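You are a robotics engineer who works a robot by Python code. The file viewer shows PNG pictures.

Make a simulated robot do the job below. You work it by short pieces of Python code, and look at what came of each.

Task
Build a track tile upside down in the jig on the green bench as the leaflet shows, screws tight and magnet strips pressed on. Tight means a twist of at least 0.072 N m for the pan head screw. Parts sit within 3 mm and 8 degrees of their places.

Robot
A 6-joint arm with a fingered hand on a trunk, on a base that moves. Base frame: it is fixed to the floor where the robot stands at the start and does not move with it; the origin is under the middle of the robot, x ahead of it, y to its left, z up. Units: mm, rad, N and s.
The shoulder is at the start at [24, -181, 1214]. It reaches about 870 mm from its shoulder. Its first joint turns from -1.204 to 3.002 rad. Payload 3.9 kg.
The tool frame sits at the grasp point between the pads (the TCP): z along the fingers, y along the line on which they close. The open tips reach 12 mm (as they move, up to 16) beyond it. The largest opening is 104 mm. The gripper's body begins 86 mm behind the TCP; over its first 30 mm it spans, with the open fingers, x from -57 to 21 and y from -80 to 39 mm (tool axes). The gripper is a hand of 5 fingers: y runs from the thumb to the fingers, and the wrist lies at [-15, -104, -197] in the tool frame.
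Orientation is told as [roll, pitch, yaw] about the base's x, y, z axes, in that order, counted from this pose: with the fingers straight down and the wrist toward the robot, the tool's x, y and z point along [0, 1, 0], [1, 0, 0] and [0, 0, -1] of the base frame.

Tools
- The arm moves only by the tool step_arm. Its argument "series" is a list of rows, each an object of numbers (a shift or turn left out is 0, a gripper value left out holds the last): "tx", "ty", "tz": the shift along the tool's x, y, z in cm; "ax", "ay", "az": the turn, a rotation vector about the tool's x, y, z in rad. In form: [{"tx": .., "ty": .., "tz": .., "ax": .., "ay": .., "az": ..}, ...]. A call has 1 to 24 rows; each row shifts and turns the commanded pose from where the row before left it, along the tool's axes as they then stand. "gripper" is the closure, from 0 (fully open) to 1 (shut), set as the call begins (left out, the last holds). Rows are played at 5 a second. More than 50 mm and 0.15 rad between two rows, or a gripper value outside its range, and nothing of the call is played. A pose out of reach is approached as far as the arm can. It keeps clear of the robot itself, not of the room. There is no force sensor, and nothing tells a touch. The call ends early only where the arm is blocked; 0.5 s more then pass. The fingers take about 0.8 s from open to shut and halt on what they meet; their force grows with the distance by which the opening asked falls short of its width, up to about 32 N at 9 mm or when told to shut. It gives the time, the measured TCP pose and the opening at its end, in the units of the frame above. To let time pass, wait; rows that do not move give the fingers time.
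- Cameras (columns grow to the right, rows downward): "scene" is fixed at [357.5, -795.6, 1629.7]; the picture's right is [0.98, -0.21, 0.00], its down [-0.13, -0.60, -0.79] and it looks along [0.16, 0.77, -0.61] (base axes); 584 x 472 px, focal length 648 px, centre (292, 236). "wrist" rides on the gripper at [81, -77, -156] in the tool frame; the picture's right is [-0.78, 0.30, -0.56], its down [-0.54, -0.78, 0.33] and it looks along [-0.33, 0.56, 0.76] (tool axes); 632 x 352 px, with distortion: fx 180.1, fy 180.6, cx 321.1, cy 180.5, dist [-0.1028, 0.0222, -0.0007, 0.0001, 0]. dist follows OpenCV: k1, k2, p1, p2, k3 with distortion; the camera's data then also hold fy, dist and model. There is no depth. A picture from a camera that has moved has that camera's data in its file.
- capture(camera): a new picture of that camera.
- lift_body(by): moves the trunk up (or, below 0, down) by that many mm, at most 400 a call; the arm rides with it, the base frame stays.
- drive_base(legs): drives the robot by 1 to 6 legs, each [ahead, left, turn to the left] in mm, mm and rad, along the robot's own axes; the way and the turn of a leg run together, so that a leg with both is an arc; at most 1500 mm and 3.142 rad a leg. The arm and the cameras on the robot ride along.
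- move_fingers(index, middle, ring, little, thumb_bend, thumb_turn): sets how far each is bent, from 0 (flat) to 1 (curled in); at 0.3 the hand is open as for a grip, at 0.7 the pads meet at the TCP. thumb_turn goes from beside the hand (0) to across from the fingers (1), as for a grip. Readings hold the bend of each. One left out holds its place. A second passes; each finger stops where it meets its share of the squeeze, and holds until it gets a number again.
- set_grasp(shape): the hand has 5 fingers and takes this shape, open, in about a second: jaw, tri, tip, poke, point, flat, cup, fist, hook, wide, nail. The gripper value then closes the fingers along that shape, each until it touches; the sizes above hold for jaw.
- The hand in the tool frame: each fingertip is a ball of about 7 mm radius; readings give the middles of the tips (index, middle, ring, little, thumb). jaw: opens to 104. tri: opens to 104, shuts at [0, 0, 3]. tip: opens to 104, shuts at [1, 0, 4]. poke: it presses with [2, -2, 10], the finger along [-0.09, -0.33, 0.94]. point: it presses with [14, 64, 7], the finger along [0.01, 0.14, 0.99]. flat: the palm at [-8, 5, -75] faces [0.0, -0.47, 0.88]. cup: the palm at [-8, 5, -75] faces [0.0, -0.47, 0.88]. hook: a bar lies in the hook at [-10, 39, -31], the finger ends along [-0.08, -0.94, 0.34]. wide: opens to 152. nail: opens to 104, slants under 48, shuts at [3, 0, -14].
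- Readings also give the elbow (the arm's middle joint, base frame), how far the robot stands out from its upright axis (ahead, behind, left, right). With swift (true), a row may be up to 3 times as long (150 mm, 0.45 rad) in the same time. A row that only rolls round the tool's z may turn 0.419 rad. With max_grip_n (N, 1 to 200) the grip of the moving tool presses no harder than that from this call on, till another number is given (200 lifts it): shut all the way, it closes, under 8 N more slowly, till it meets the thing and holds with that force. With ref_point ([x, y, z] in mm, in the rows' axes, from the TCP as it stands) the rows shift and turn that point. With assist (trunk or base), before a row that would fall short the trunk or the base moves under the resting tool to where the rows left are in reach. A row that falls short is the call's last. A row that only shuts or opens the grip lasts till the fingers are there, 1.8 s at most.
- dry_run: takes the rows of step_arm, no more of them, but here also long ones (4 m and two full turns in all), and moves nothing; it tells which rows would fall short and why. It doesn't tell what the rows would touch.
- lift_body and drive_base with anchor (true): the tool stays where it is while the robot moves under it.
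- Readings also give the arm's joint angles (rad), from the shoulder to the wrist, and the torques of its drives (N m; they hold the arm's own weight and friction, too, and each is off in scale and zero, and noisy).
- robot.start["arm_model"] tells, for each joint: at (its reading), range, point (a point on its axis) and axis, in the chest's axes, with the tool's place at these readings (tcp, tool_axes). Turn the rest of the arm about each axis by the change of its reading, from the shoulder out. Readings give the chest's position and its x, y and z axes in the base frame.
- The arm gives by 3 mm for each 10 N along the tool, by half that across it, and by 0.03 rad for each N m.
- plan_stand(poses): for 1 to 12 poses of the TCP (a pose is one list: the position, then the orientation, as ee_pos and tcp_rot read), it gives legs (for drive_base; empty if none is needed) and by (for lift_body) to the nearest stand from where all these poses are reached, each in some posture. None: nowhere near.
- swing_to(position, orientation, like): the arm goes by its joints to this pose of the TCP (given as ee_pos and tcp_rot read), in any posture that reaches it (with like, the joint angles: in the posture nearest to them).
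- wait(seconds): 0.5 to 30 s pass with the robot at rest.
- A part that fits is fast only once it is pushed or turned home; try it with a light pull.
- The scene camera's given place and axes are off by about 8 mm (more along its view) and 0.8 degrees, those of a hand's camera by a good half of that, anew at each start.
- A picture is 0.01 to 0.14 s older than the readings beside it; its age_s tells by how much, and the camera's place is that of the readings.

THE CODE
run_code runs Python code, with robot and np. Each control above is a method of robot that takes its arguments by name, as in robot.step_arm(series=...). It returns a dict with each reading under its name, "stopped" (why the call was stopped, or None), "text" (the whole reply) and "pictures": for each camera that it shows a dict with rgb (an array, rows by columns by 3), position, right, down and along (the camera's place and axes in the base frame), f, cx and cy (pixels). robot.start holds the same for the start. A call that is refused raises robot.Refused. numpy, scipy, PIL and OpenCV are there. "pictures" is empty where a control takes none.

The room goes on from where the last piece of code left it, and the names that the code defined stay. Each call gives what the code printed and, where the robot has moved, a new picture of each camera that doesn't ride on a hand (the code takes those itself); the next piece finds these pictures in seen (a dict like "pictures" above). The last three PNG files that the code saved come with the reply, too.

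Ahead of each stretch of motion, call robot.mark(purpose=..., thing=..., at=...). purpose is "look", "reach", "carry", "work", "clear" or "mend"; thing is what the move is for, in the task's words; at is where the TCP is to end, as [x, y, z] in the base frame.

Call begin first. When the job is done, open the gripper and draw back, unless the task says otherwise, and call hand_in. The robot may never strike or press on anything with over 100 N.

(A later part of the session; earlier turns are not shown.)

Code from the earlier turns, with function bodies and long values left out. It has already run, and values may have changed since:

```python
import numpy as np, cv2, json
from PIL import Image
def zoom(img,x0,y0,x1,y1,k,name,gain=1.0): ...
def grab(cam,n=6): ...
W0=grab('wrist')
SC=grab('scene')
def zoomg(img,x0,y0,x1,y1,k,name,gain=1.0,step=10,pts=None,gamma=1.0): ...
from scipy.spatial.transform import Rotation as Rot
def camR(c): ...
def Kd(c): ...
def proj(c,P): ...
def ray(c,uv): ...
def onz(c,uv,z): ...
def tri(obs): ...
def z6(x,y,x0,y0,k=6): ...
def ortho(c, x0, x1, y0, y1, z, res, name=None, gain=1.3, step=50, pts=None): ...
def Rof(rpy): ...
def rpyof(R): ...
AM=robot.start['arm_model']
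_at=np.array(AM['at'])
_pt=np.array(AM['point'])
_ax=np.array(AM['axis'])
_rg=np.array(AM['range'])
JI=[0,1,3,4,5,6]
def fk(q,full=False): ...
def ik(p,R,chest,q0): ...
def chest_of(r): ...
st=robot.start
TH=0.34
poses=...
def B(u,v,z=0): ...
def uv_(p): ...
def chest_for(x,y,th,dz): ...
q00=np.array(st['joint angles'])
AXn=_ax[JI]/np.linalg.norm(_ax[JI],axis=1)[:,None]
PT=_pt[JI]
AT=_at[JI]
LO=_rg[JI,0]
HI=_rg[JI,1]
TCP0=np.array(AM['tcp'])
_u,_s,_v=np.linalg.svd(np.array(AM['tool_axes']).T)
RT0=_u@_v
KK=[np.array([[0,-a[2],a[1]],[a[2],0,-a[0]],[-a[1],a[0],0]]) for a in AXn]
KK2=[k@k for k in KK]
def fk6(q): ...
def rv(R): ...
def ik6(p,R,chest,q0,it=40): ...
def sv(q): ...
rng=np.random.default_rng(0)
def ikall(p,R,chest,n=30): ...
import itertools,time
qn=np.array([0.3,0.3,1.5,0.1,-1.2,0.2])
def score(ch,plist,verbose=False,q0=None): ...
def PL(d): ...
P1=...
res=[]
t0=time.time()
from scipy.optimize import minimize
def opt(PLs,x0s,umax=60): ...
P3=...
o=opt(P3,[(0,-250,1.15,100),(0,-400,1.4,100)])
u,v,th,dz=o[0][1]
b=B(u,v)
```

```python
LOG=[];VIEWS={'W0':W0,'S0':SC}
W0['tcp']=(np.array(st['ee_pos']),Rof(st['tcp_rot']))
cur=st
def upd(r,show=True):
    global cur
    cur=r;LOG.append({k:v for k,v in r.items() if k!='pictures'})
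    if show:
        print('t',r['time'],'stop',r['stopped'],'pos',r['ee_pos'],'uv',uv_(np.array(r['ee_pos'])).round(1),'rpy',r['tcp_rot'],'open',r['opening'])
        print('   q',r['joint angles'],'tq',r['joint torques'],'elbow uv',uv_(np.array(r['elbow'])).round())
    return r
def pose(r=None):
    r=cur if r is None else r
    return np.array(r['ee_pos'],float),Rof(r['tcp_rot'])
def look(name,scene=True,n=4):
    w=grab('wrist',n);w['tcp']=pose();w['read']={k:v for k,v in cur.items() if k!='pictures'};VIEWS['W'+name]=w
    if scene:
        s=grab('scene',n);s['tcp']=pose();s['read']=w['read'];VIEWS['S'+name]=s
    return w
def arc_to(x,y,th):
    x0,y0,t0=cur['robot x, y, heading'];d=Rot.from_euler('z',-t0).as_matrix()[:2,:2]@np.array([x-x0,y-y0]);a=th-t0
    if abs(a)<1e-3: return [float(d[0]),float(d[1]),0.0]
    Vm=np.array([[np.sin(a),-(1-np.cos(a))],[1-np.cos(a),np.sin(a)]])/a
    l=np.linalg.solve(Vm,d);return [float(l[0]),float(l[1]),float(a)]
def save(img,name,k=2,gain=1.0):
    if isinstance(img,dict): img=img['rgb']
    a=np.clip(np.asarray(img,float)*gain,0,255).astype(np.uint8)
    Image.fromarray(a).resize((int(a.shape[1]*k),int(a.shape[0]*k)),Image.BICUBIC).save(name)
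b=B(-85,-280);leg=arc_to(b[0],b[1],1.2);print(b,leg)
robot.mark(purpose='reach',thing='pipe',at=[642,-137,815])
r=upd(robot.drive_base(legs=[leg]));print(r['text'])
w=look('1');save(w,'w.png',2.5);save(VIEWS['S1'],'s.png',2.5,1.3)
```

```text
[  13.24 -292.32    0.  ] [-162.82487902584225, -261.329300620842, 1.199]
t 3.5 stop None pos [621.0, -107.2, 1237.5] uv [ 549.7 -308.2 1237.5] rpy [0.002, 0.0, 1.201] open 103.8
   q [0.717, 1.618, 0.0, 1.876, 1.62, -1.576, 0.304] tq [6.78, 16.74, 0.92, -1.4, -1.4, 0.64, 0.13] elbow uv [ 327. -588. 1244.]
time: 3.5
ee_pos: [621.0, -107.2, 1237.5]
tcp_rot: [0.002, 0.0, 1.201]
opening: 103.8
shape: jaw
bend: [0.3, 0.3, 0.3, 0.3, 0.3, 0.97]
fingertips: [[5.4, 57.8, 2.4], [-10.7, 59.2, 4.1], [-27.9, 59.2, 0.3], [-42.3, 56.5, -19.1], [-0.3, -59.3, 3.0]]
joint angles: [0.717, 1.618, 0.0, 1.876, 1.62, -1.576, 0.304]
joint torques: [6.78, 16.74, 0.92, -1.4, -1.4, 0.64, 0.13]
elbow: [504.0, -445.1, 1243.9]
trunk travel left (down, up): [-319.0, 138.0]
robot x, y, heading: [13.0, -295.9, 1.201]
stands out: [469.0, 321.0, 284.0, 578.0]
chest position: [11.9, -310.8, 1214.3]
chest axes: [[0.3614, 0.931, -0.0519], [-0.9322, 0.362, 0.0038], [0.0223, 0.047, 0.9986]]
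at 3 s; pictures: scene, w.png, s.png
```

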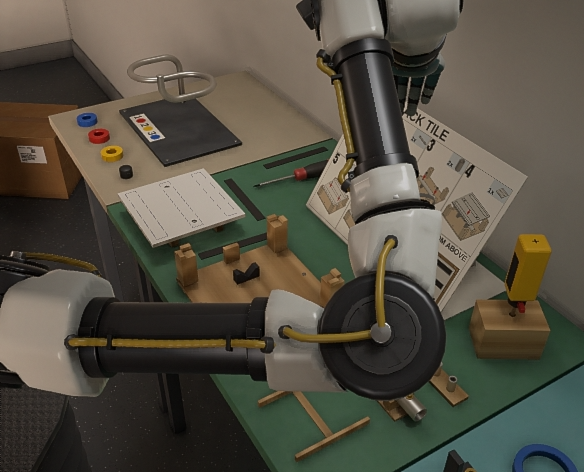

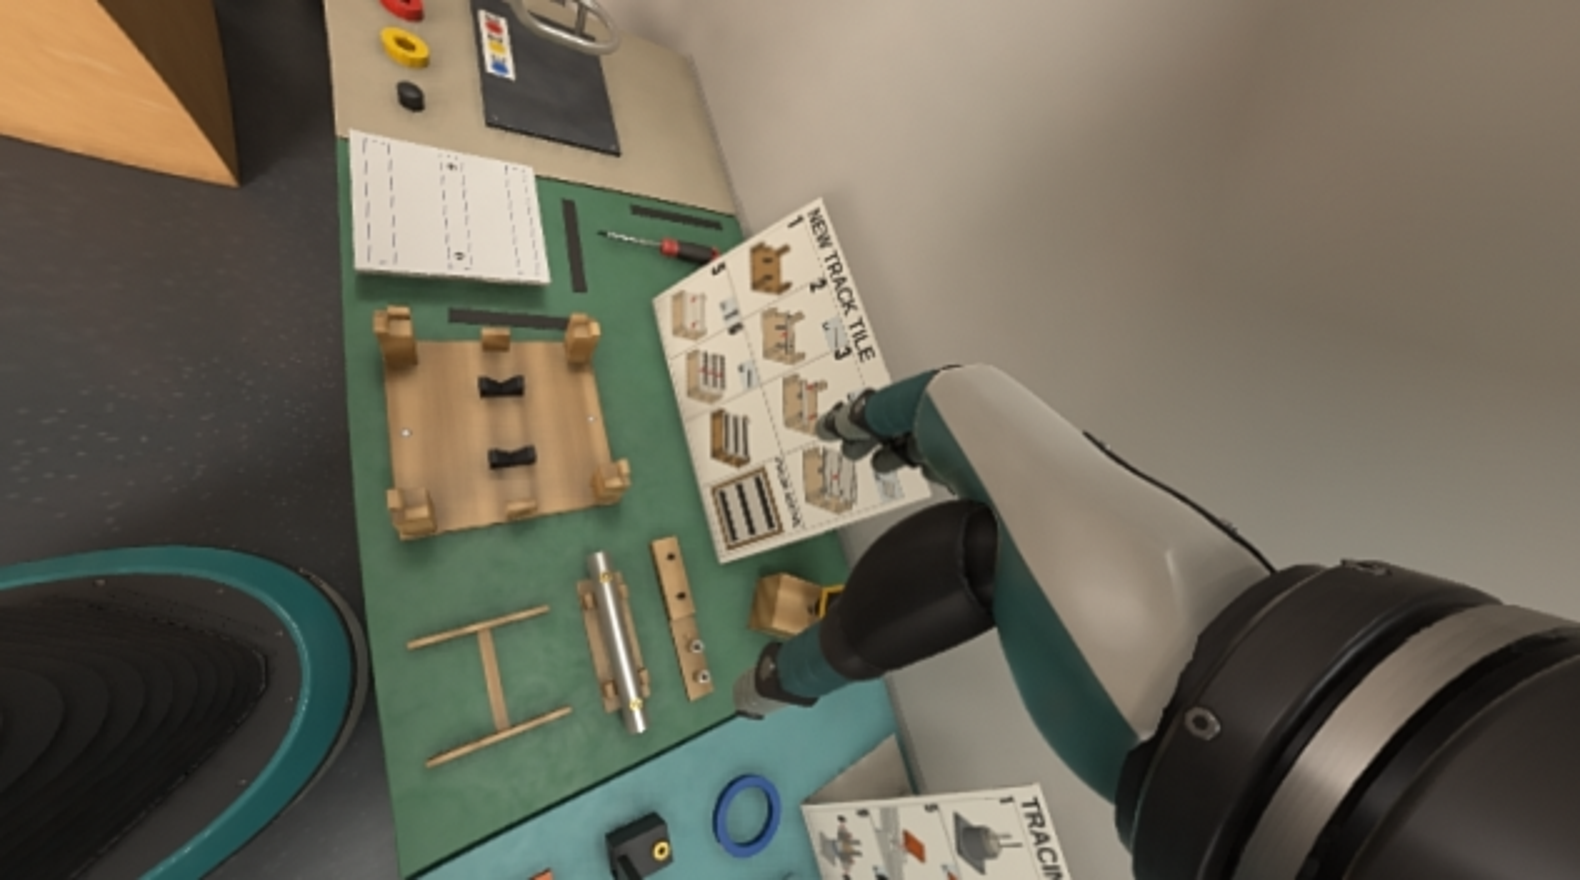

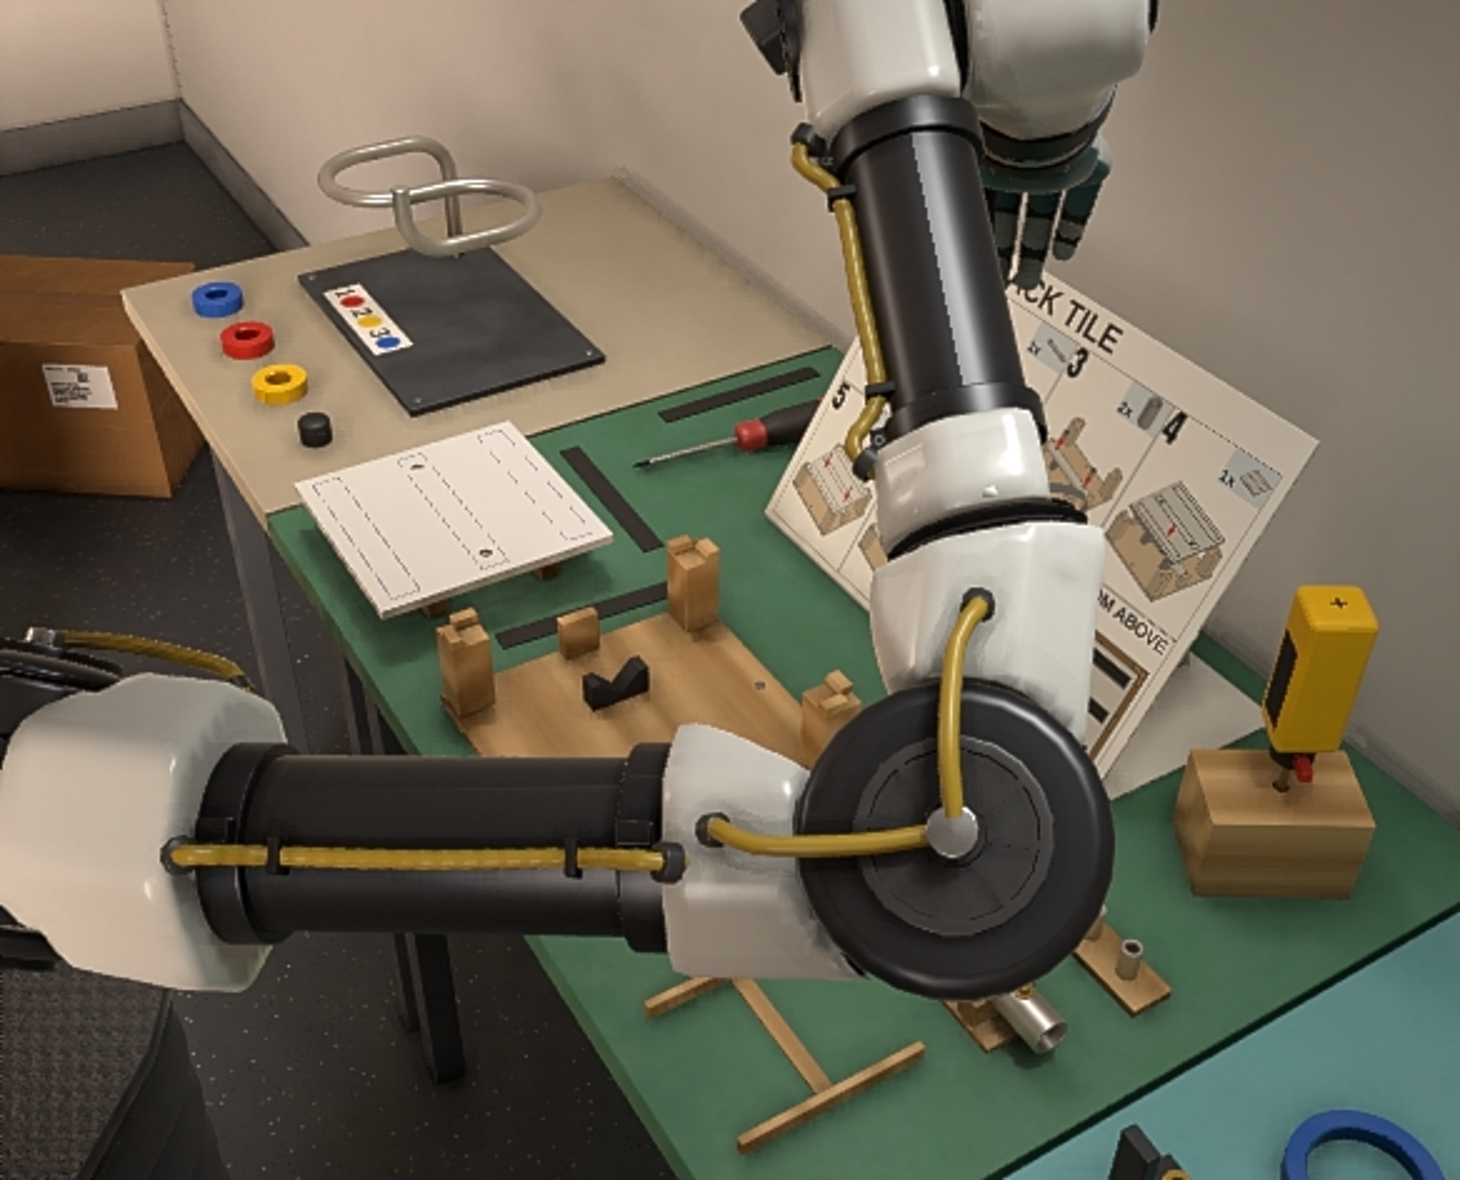

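```python
r=upd(robot.lift_body(by=120));print(r['text'])
w=look('2',False)
def q6(r=None): return np.array((cur if r is None else r)['joint angles'])[JI]
def q7(q): 
    a=np.zeros(7);a[JI]=q;return [float(x) for x in a]
ch=chest_of(cur)
a,b,_,_=fk6(q6());print('model tcp',ch[0]+ch[1]@a)
tp=np.array([642,-137,930.]);qt,e=ik6(tp,Rof([0,0,TH]),ch,qn);print(qt,e)
for s in np.linspace(0,1,9):
    q=q6()*(1-s)+qt*s;a,b,P,_=fk6(q);print(uv_(ch[0]+ch[1]@a).round(),rpyof(ch[1]@b),'elbow',uv_(ch[0]+ch[1]@P[2]).round())
```

```text
t 5.5 stop None pos [622.2, -106.2, 1356.4] uv [ 551.2 -307.6 1356.4] rpy [0.004, 0.0, 1.201] open 103.8
   q [0.443, 1.843, 0.0, 1.845, 1.777, -1.302, 0.272] tq [5.73, 19.78, 0.77, -2.62, -1.29, 0.76, 0.15] elbow uv [ 292. -606. 1433.]
time: 5.5
ee_pos: [622.2, -106.2, 1356.4]
tcp_rot: [0.004, 0.0, 1.201]
opening: 103.8
shape: jaw
bend: [0.3, 0.3, 0.3, 0.3, 0.3, 0.97]
fingertips: [[5.4, 57.8, 2.4], [-10.7, 59.2, 4.1], [-27.9, 59.2, 0.3], [-42.3, 56.5, -19.1], [-0.3, -59.3, 3.0]]
joint angles: [0.443, 1.843, 0.0, 1.845, 1.777, -1.302, 0.272]
joint torques: [5.73, 19.78, 0.77, -2.62, -1.29, 0.76, 0.15]
elbow: [477.2, -474.1, 1432.9]
trunk travel left (down, up): [-439.0, 18.0]
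robot x, y, heading: [12.9, -295.9, 1.201]
stands out: [470.0, 321.0, 284.0, 575.0]
chest position: [9.3, -323.4, 1338.4]
chest axes: [[0.3624, 0.932, -0.0013], [-0.932, 0.3624, 0.0046], [0.0048, -0.0004, 1.0]]
model tcp [ 618.03 -105.94 1360.55]
[-0.3   0.97  1.85  0.31 -1.17  1.26] 1.0122798810392108
[ 547. -306. 1361.] [-0.   0.   1.2] elbow [ 295. -609. 1432.]
[ 575. -298. 1308.] [0.01 0.03 1.09] elbow [ 314. -599. 1400.]
[ 595. -293. 1253.] [0.01 0.04 0.98] elbow [ 326. -590. 1364.]
[ 608. -292. 1195.] [0.01 0.05 0.87] elbow [ 332. -584. 1327.]
[ 613. -294. 1138.] [0.01 0.06 0.76] elbow [ 330. -581. 1288.]
[ 611. -300. 1081.] [0.   0.05 0.65] elbow [ 320. -580. 1250.]
[ 601. -311. 1027.] [0.   0.04 0.54] elbow [ 303. -582. 1214.]
[ 583. -325.  976.] [0.   0.02 0.44] elbow [ 280. -586. 1181.]
[ 560. -343.  930.] [-0.    0.    0.34] elbow [ 250. -592. 1153.]
at 5 s; pictures: scene
```

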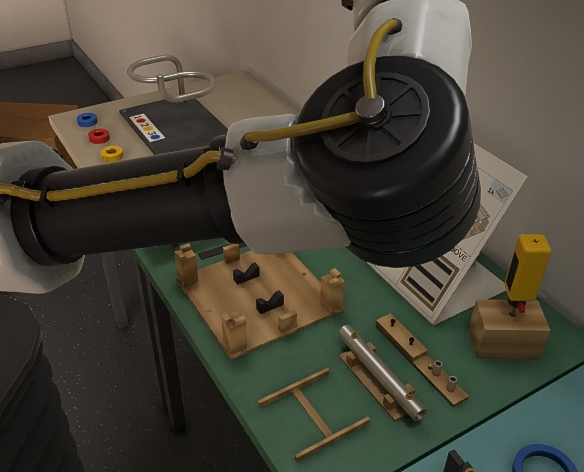

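```python
VIEWS['S2']=grab('scene');S2=VIEWS['S2'];W1=VIEWS['W1'];W2=VIEWS['W2']
score(ch,P1,True)
zoomg(S2,165,205,355,365,8,'z1.png',1.3)
zoomg(S2,250,300,480,470,7,'z2.png',1.3)
zoomg(W1,130,110,310,320,7,'z3.png',1.2)
```

```text
jig [ 0.43 -0.03  1.   -0.59 -1.06  1.06] e 1.0 sv 83 elbow [ 161. -262. 1051.]
   jigL [ 0.64 -0.11  0.76 -0.68 -1.07  1.14] e 1.0 sv 68 elbow [ 176. -203. 1093.]
   jigup [ 0.45 -0.04  1.34 -0.53 -1.36  0.87] e 1.0 sv 104 elbow [ 161. -256. 1054.]
   pipe [-0.15  0.62  1.49  0.07 -0.96  1.04] e 1.0 sv 90 elbow [ 200. -526. 1069.]
   pipeup [-0.25  0.85  1.77  0.23 -1.14  1.18] e 1.0 sv 63 elbow [ 231. -575. 1120.]
   spR [ 0.02  0.75  1.09  0.34 -0.73  0.79] e 1.0 sv 63 elbow [ 255. -514. 1098.]
   spRup [-0.12  0.93  1.36  0.44 -0.87  0.94] e 1.0 sv 64 elbow [ 264. -562. 1139.]
at 5 s; pictures: z1.png, z2.png, z3.png
```

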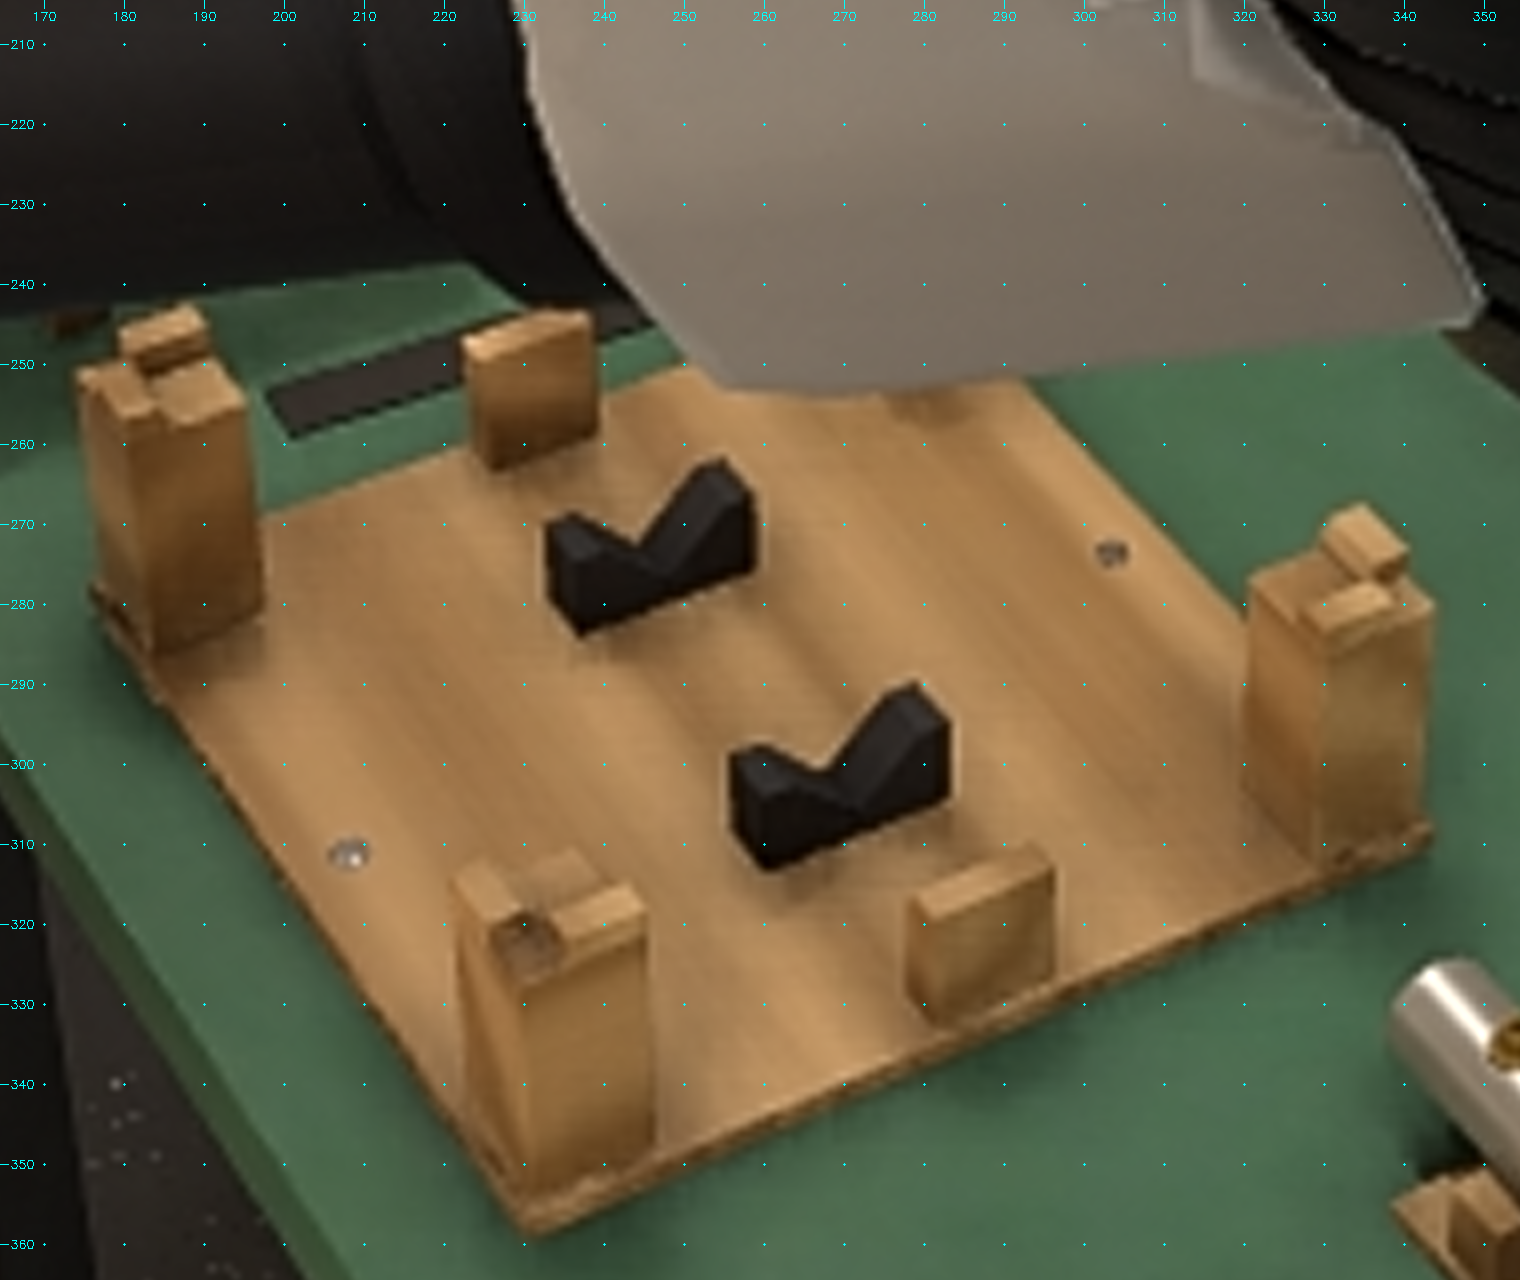

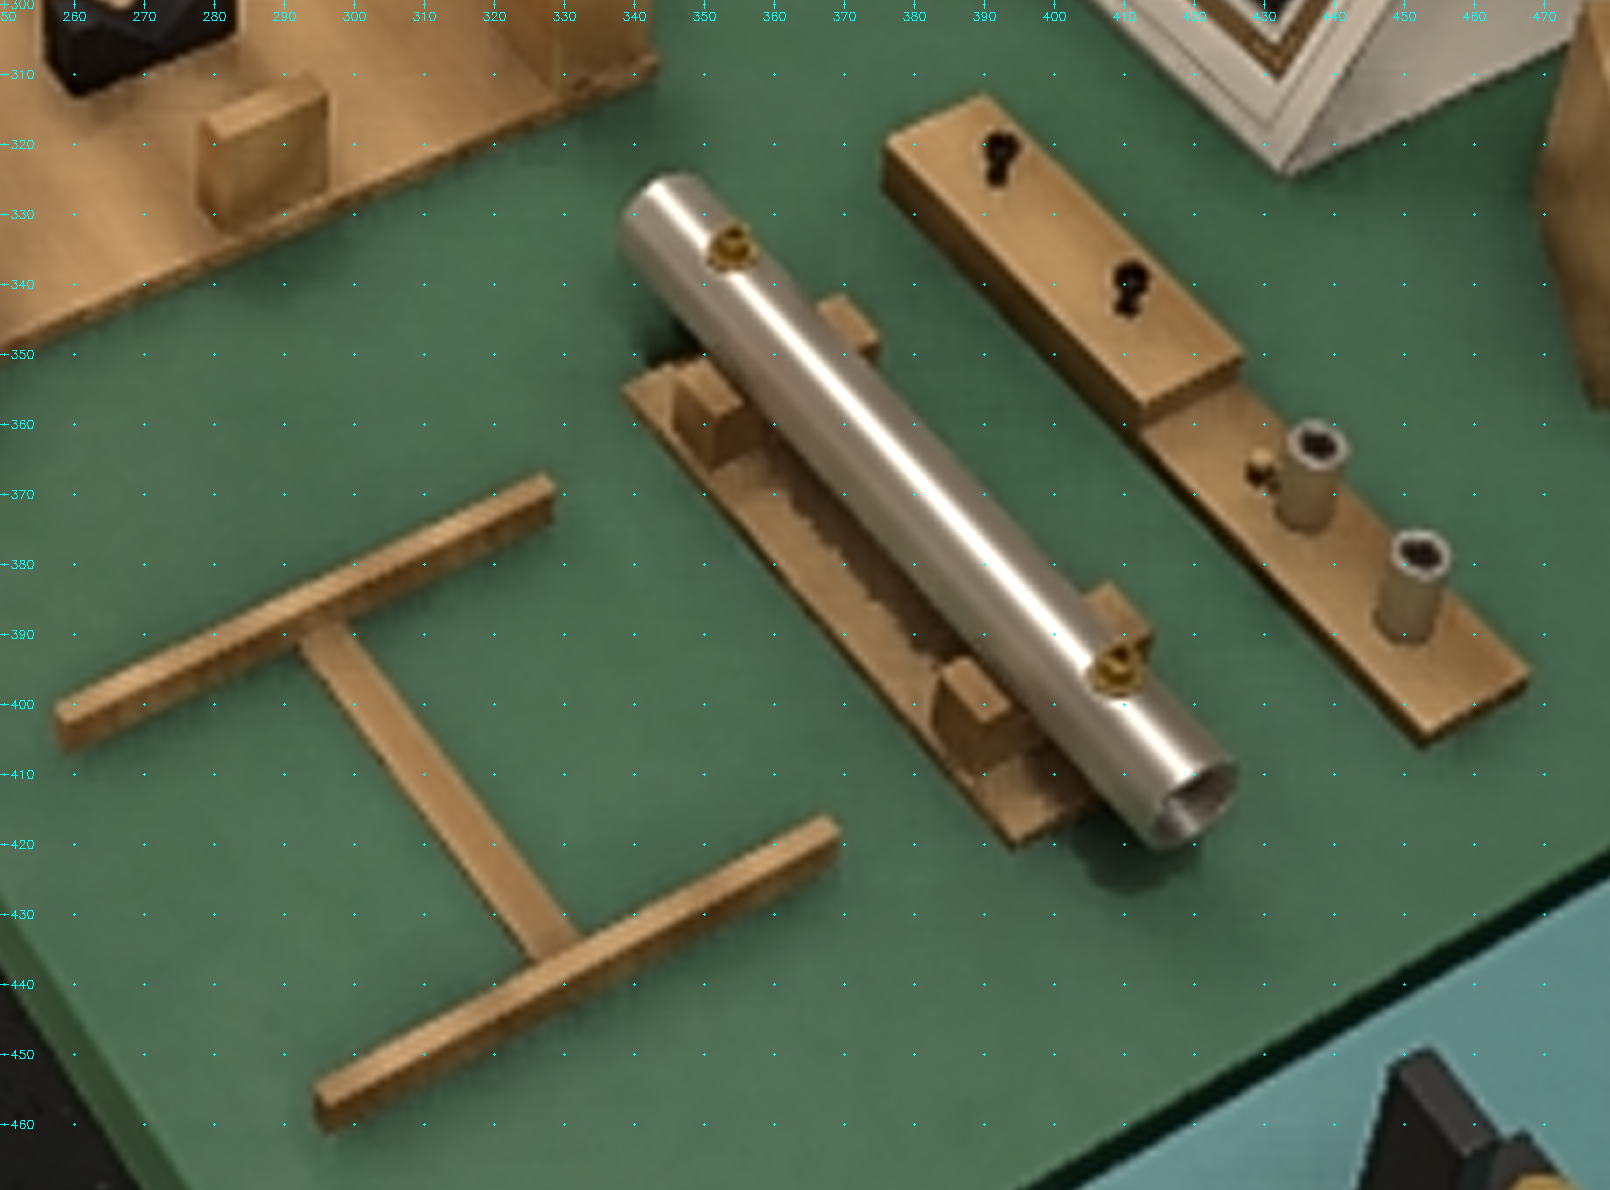

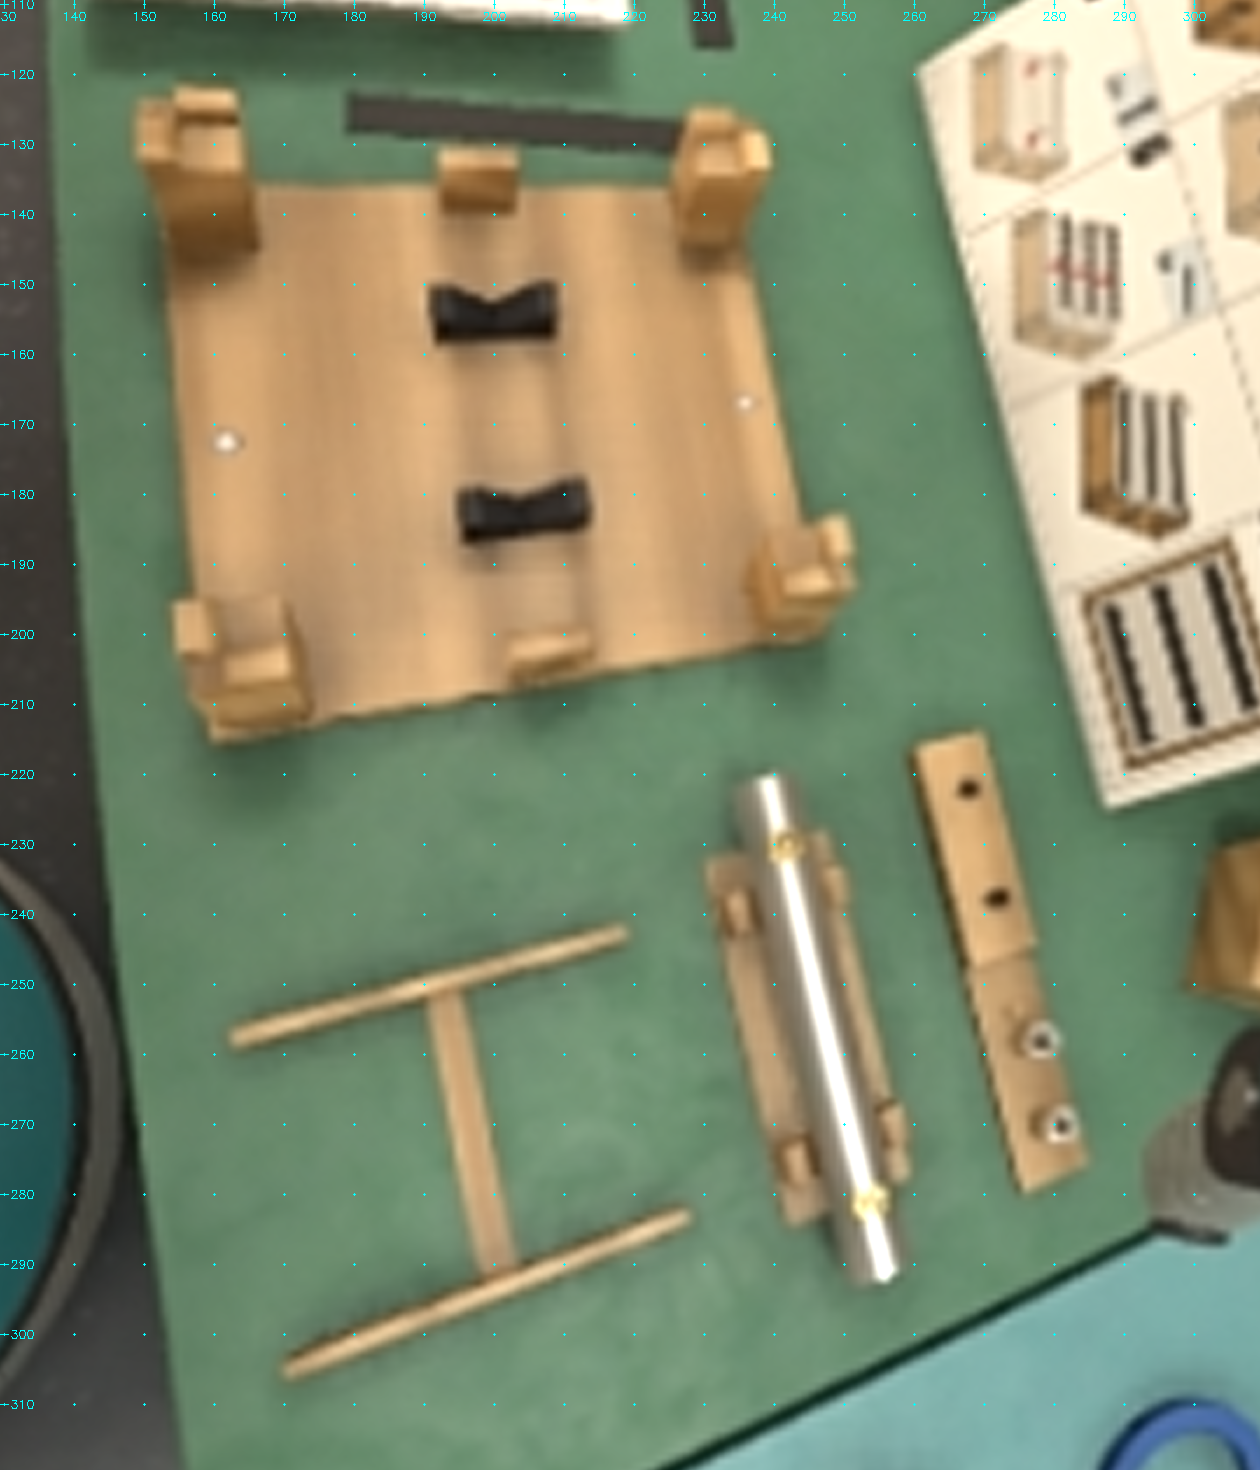

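```python
def orth(R):
    u,s,vt=np.linalg.svd(R);return u@vt
def chest_of(r): return np.array(r['chest position']),orth(np.array(r['chest axes']).T)
cp0,cR0=chest_of(st)
ch=chest_of(cur)
r=upd(robot.set_grasp(shape='tri'));print(r['fingertips'],r['bend'])
tp=B(562,-335,960);qt,e=ik6(tp,Rof([0,0,TH]),ch,qn);print(qt,e,sv(qt))
r=upd(robot.swing_to(position=[float(x) for x in tp],orientation=[0,0,TH],like=q7(qt)));print(r['text'])
w=look('3');save(w,'w.png',2.5);save(VIEWS['S3'],'s.png',2.5,1.3)
```

```text
t 6.4 stop None pos [621.4, -106.8, 1357.3] uv [ 550.2 -307.9 1357.3] rpy [0.002, 0.0, 1.199] open 102.1
   q [0.443, 1.847, 0.0, 1.845, 1.78, -1.3, 0.272] tq [6.2, 19.99, 1.1, -2.19, -1.32, 0.69, 0.16] elbow uv [ 293. -611. 1431.]
[[8.5, 57.9, 3.3], [-9.6, 58.9, 4.2], [-25.4, -7.4, -50.5], [-36.5, -9.7, -54.0], [-0.3, -59.3, 3.0]] [0.31, 0.3, 0.92, 0.91, 0.3, 0.97]
[-0.31  1.07  1.91  0.37 -1.22  1.31] 0.0125861701132548 33.3485600355799
t 9.8 stop None pos [640.8, -129.0, 961.3] uv [ 561.1 -335.3  961.3] rpy [0.001, 0.005, 0.345] open 102.1
   q [-0.319, 1.093, 0.0, 1.923, 0.387, -1.218, 1.333] tq [6.53, 19.24, 0.9, 2.59, -1.76, 0.08, 0.12] elbow uv [ 268. -598. 1183.]
time: 9.8
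ee_pos: [640.8, -129.0, 961.3]
tcp_rot: [0.001, 0.005, 0.345]
opening: 102.1
shape: tri
bend: [0.31, 0.3, 0.95, 0.96, 0.3, 0.97]
fingertips: [[8.5, 57.9, 3.3], [-9.6, 58.9, 4.2], [-24.9, -8.6, -55.1], [-36.0, -8.0, -61.0], [0.5, -60.0, 2.0]]
joint angles: [-0.319, 1.093, 0.0, 1.923, 0.387, -1.218, 1.333]
joint torques: [6.53, 19.24, 0.9, 2.59, -1.76, 0.08, 0.12]
elbow: [452.6, -474.6, 1182.6]
trunk travel left (down, up): [-439.0, 18.0]
robot x, y, heading: [12.9, -295.9, 1.201]
stands out: [437.0, 321.0, 284.0, 595.0]
chest position: [8.6, -322.2, 1337.7]
chest axes: [[0.3624, 0.932, -0.001], [-0.932, 0.3624, 0.004], [0.0041, -0.0005, 1.0]]
at 10 s; pictures: scene, w.png, s.png
```

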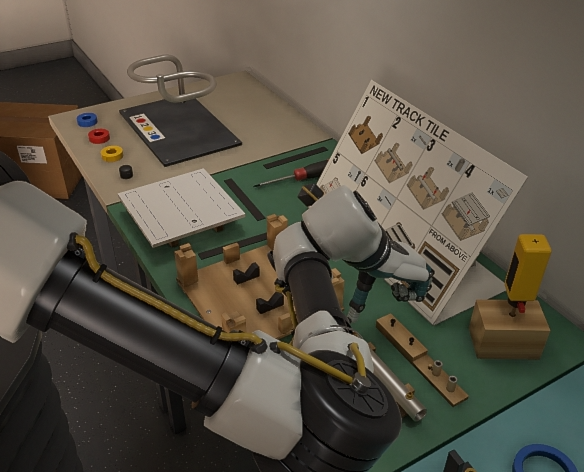

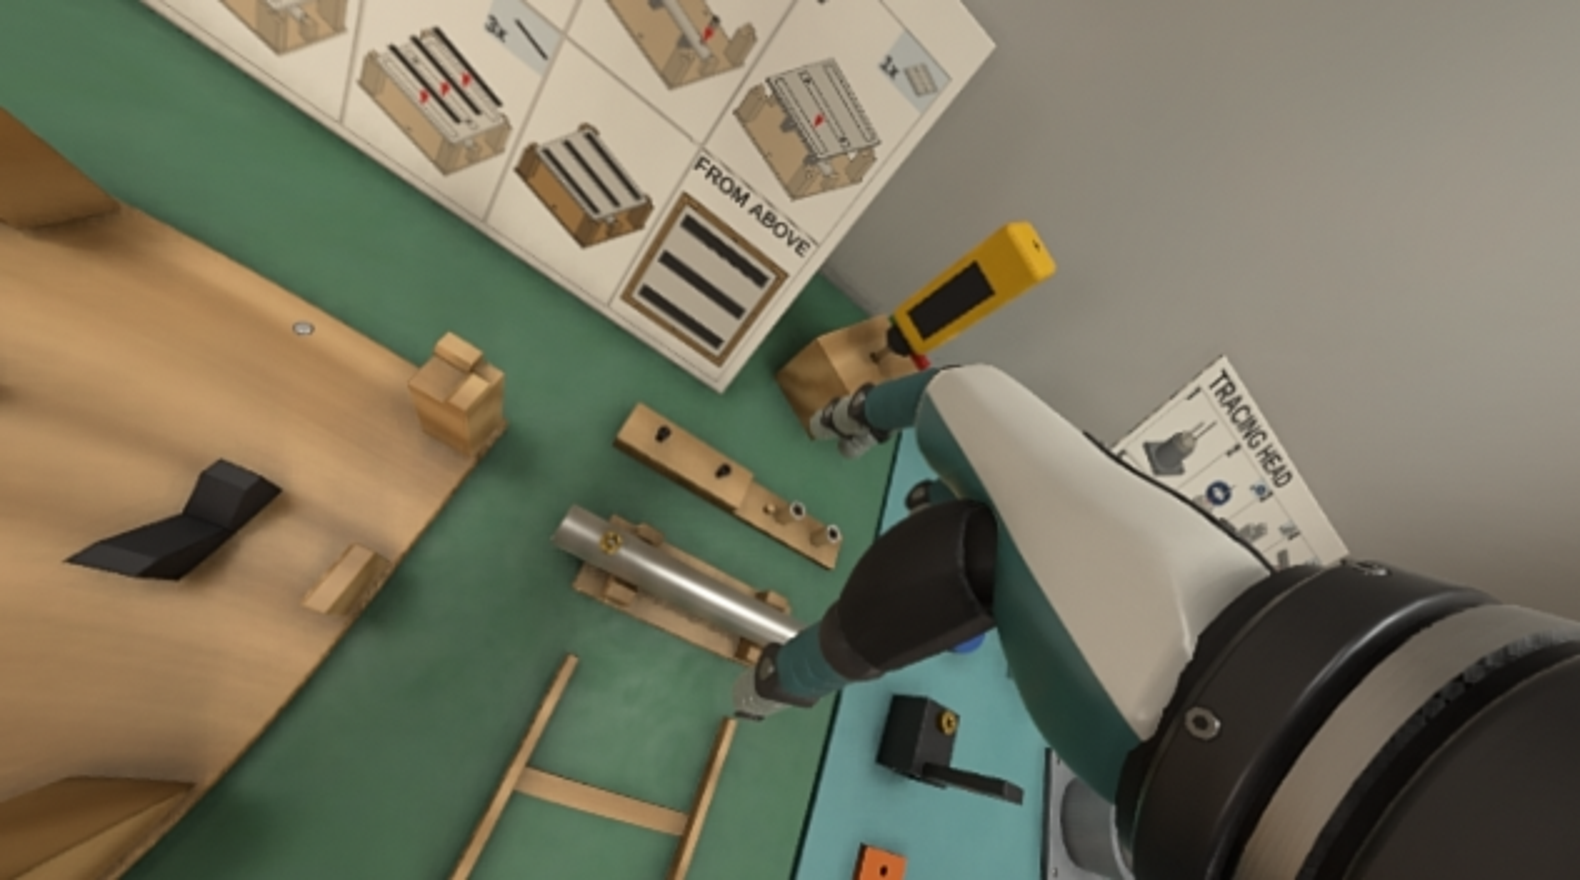

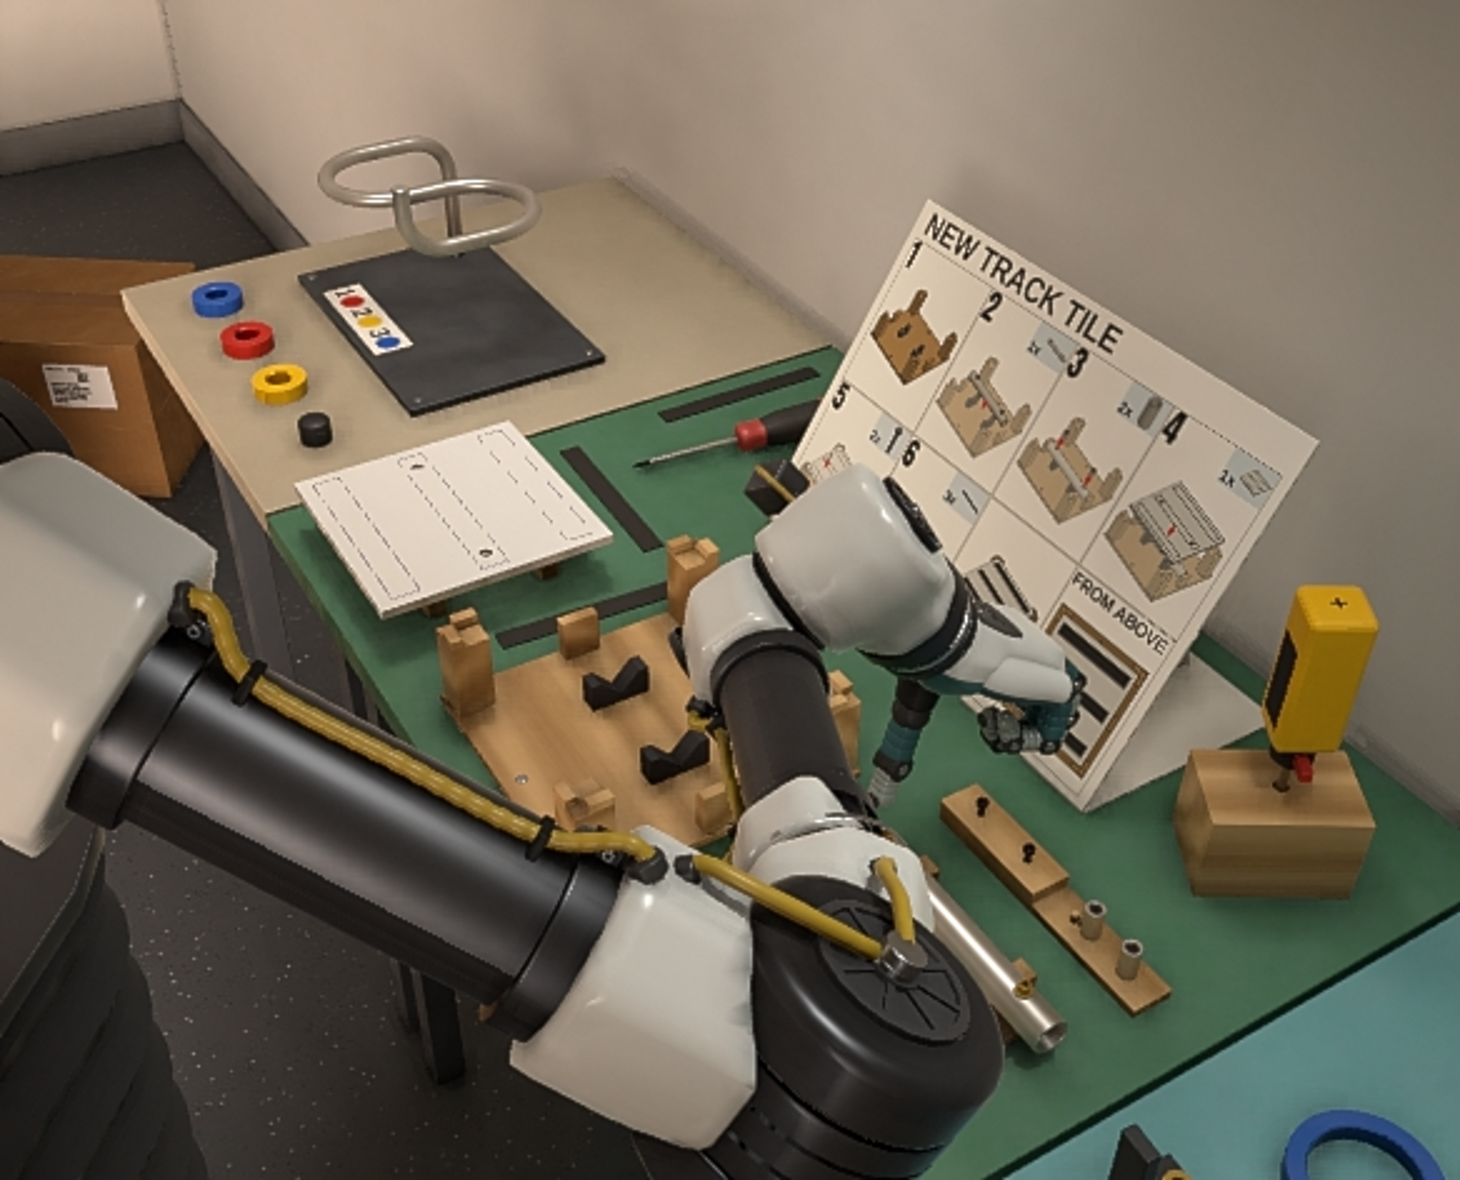

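```python
W3=VIEWS['W3'];S3=VIEWS['S3'];S1=VIEWS['S1']
zoomg(W3,205,125,365,275,9,'z1.png',1.2)
zoomg(W3,10,105,220,335,6,'z2.png',1.2)
zoomg(W1,130,35,390,135,6,'z3.png',1.1)
```

```text
at 10 s; pictures: z1.png, z2.png, z3.png
```

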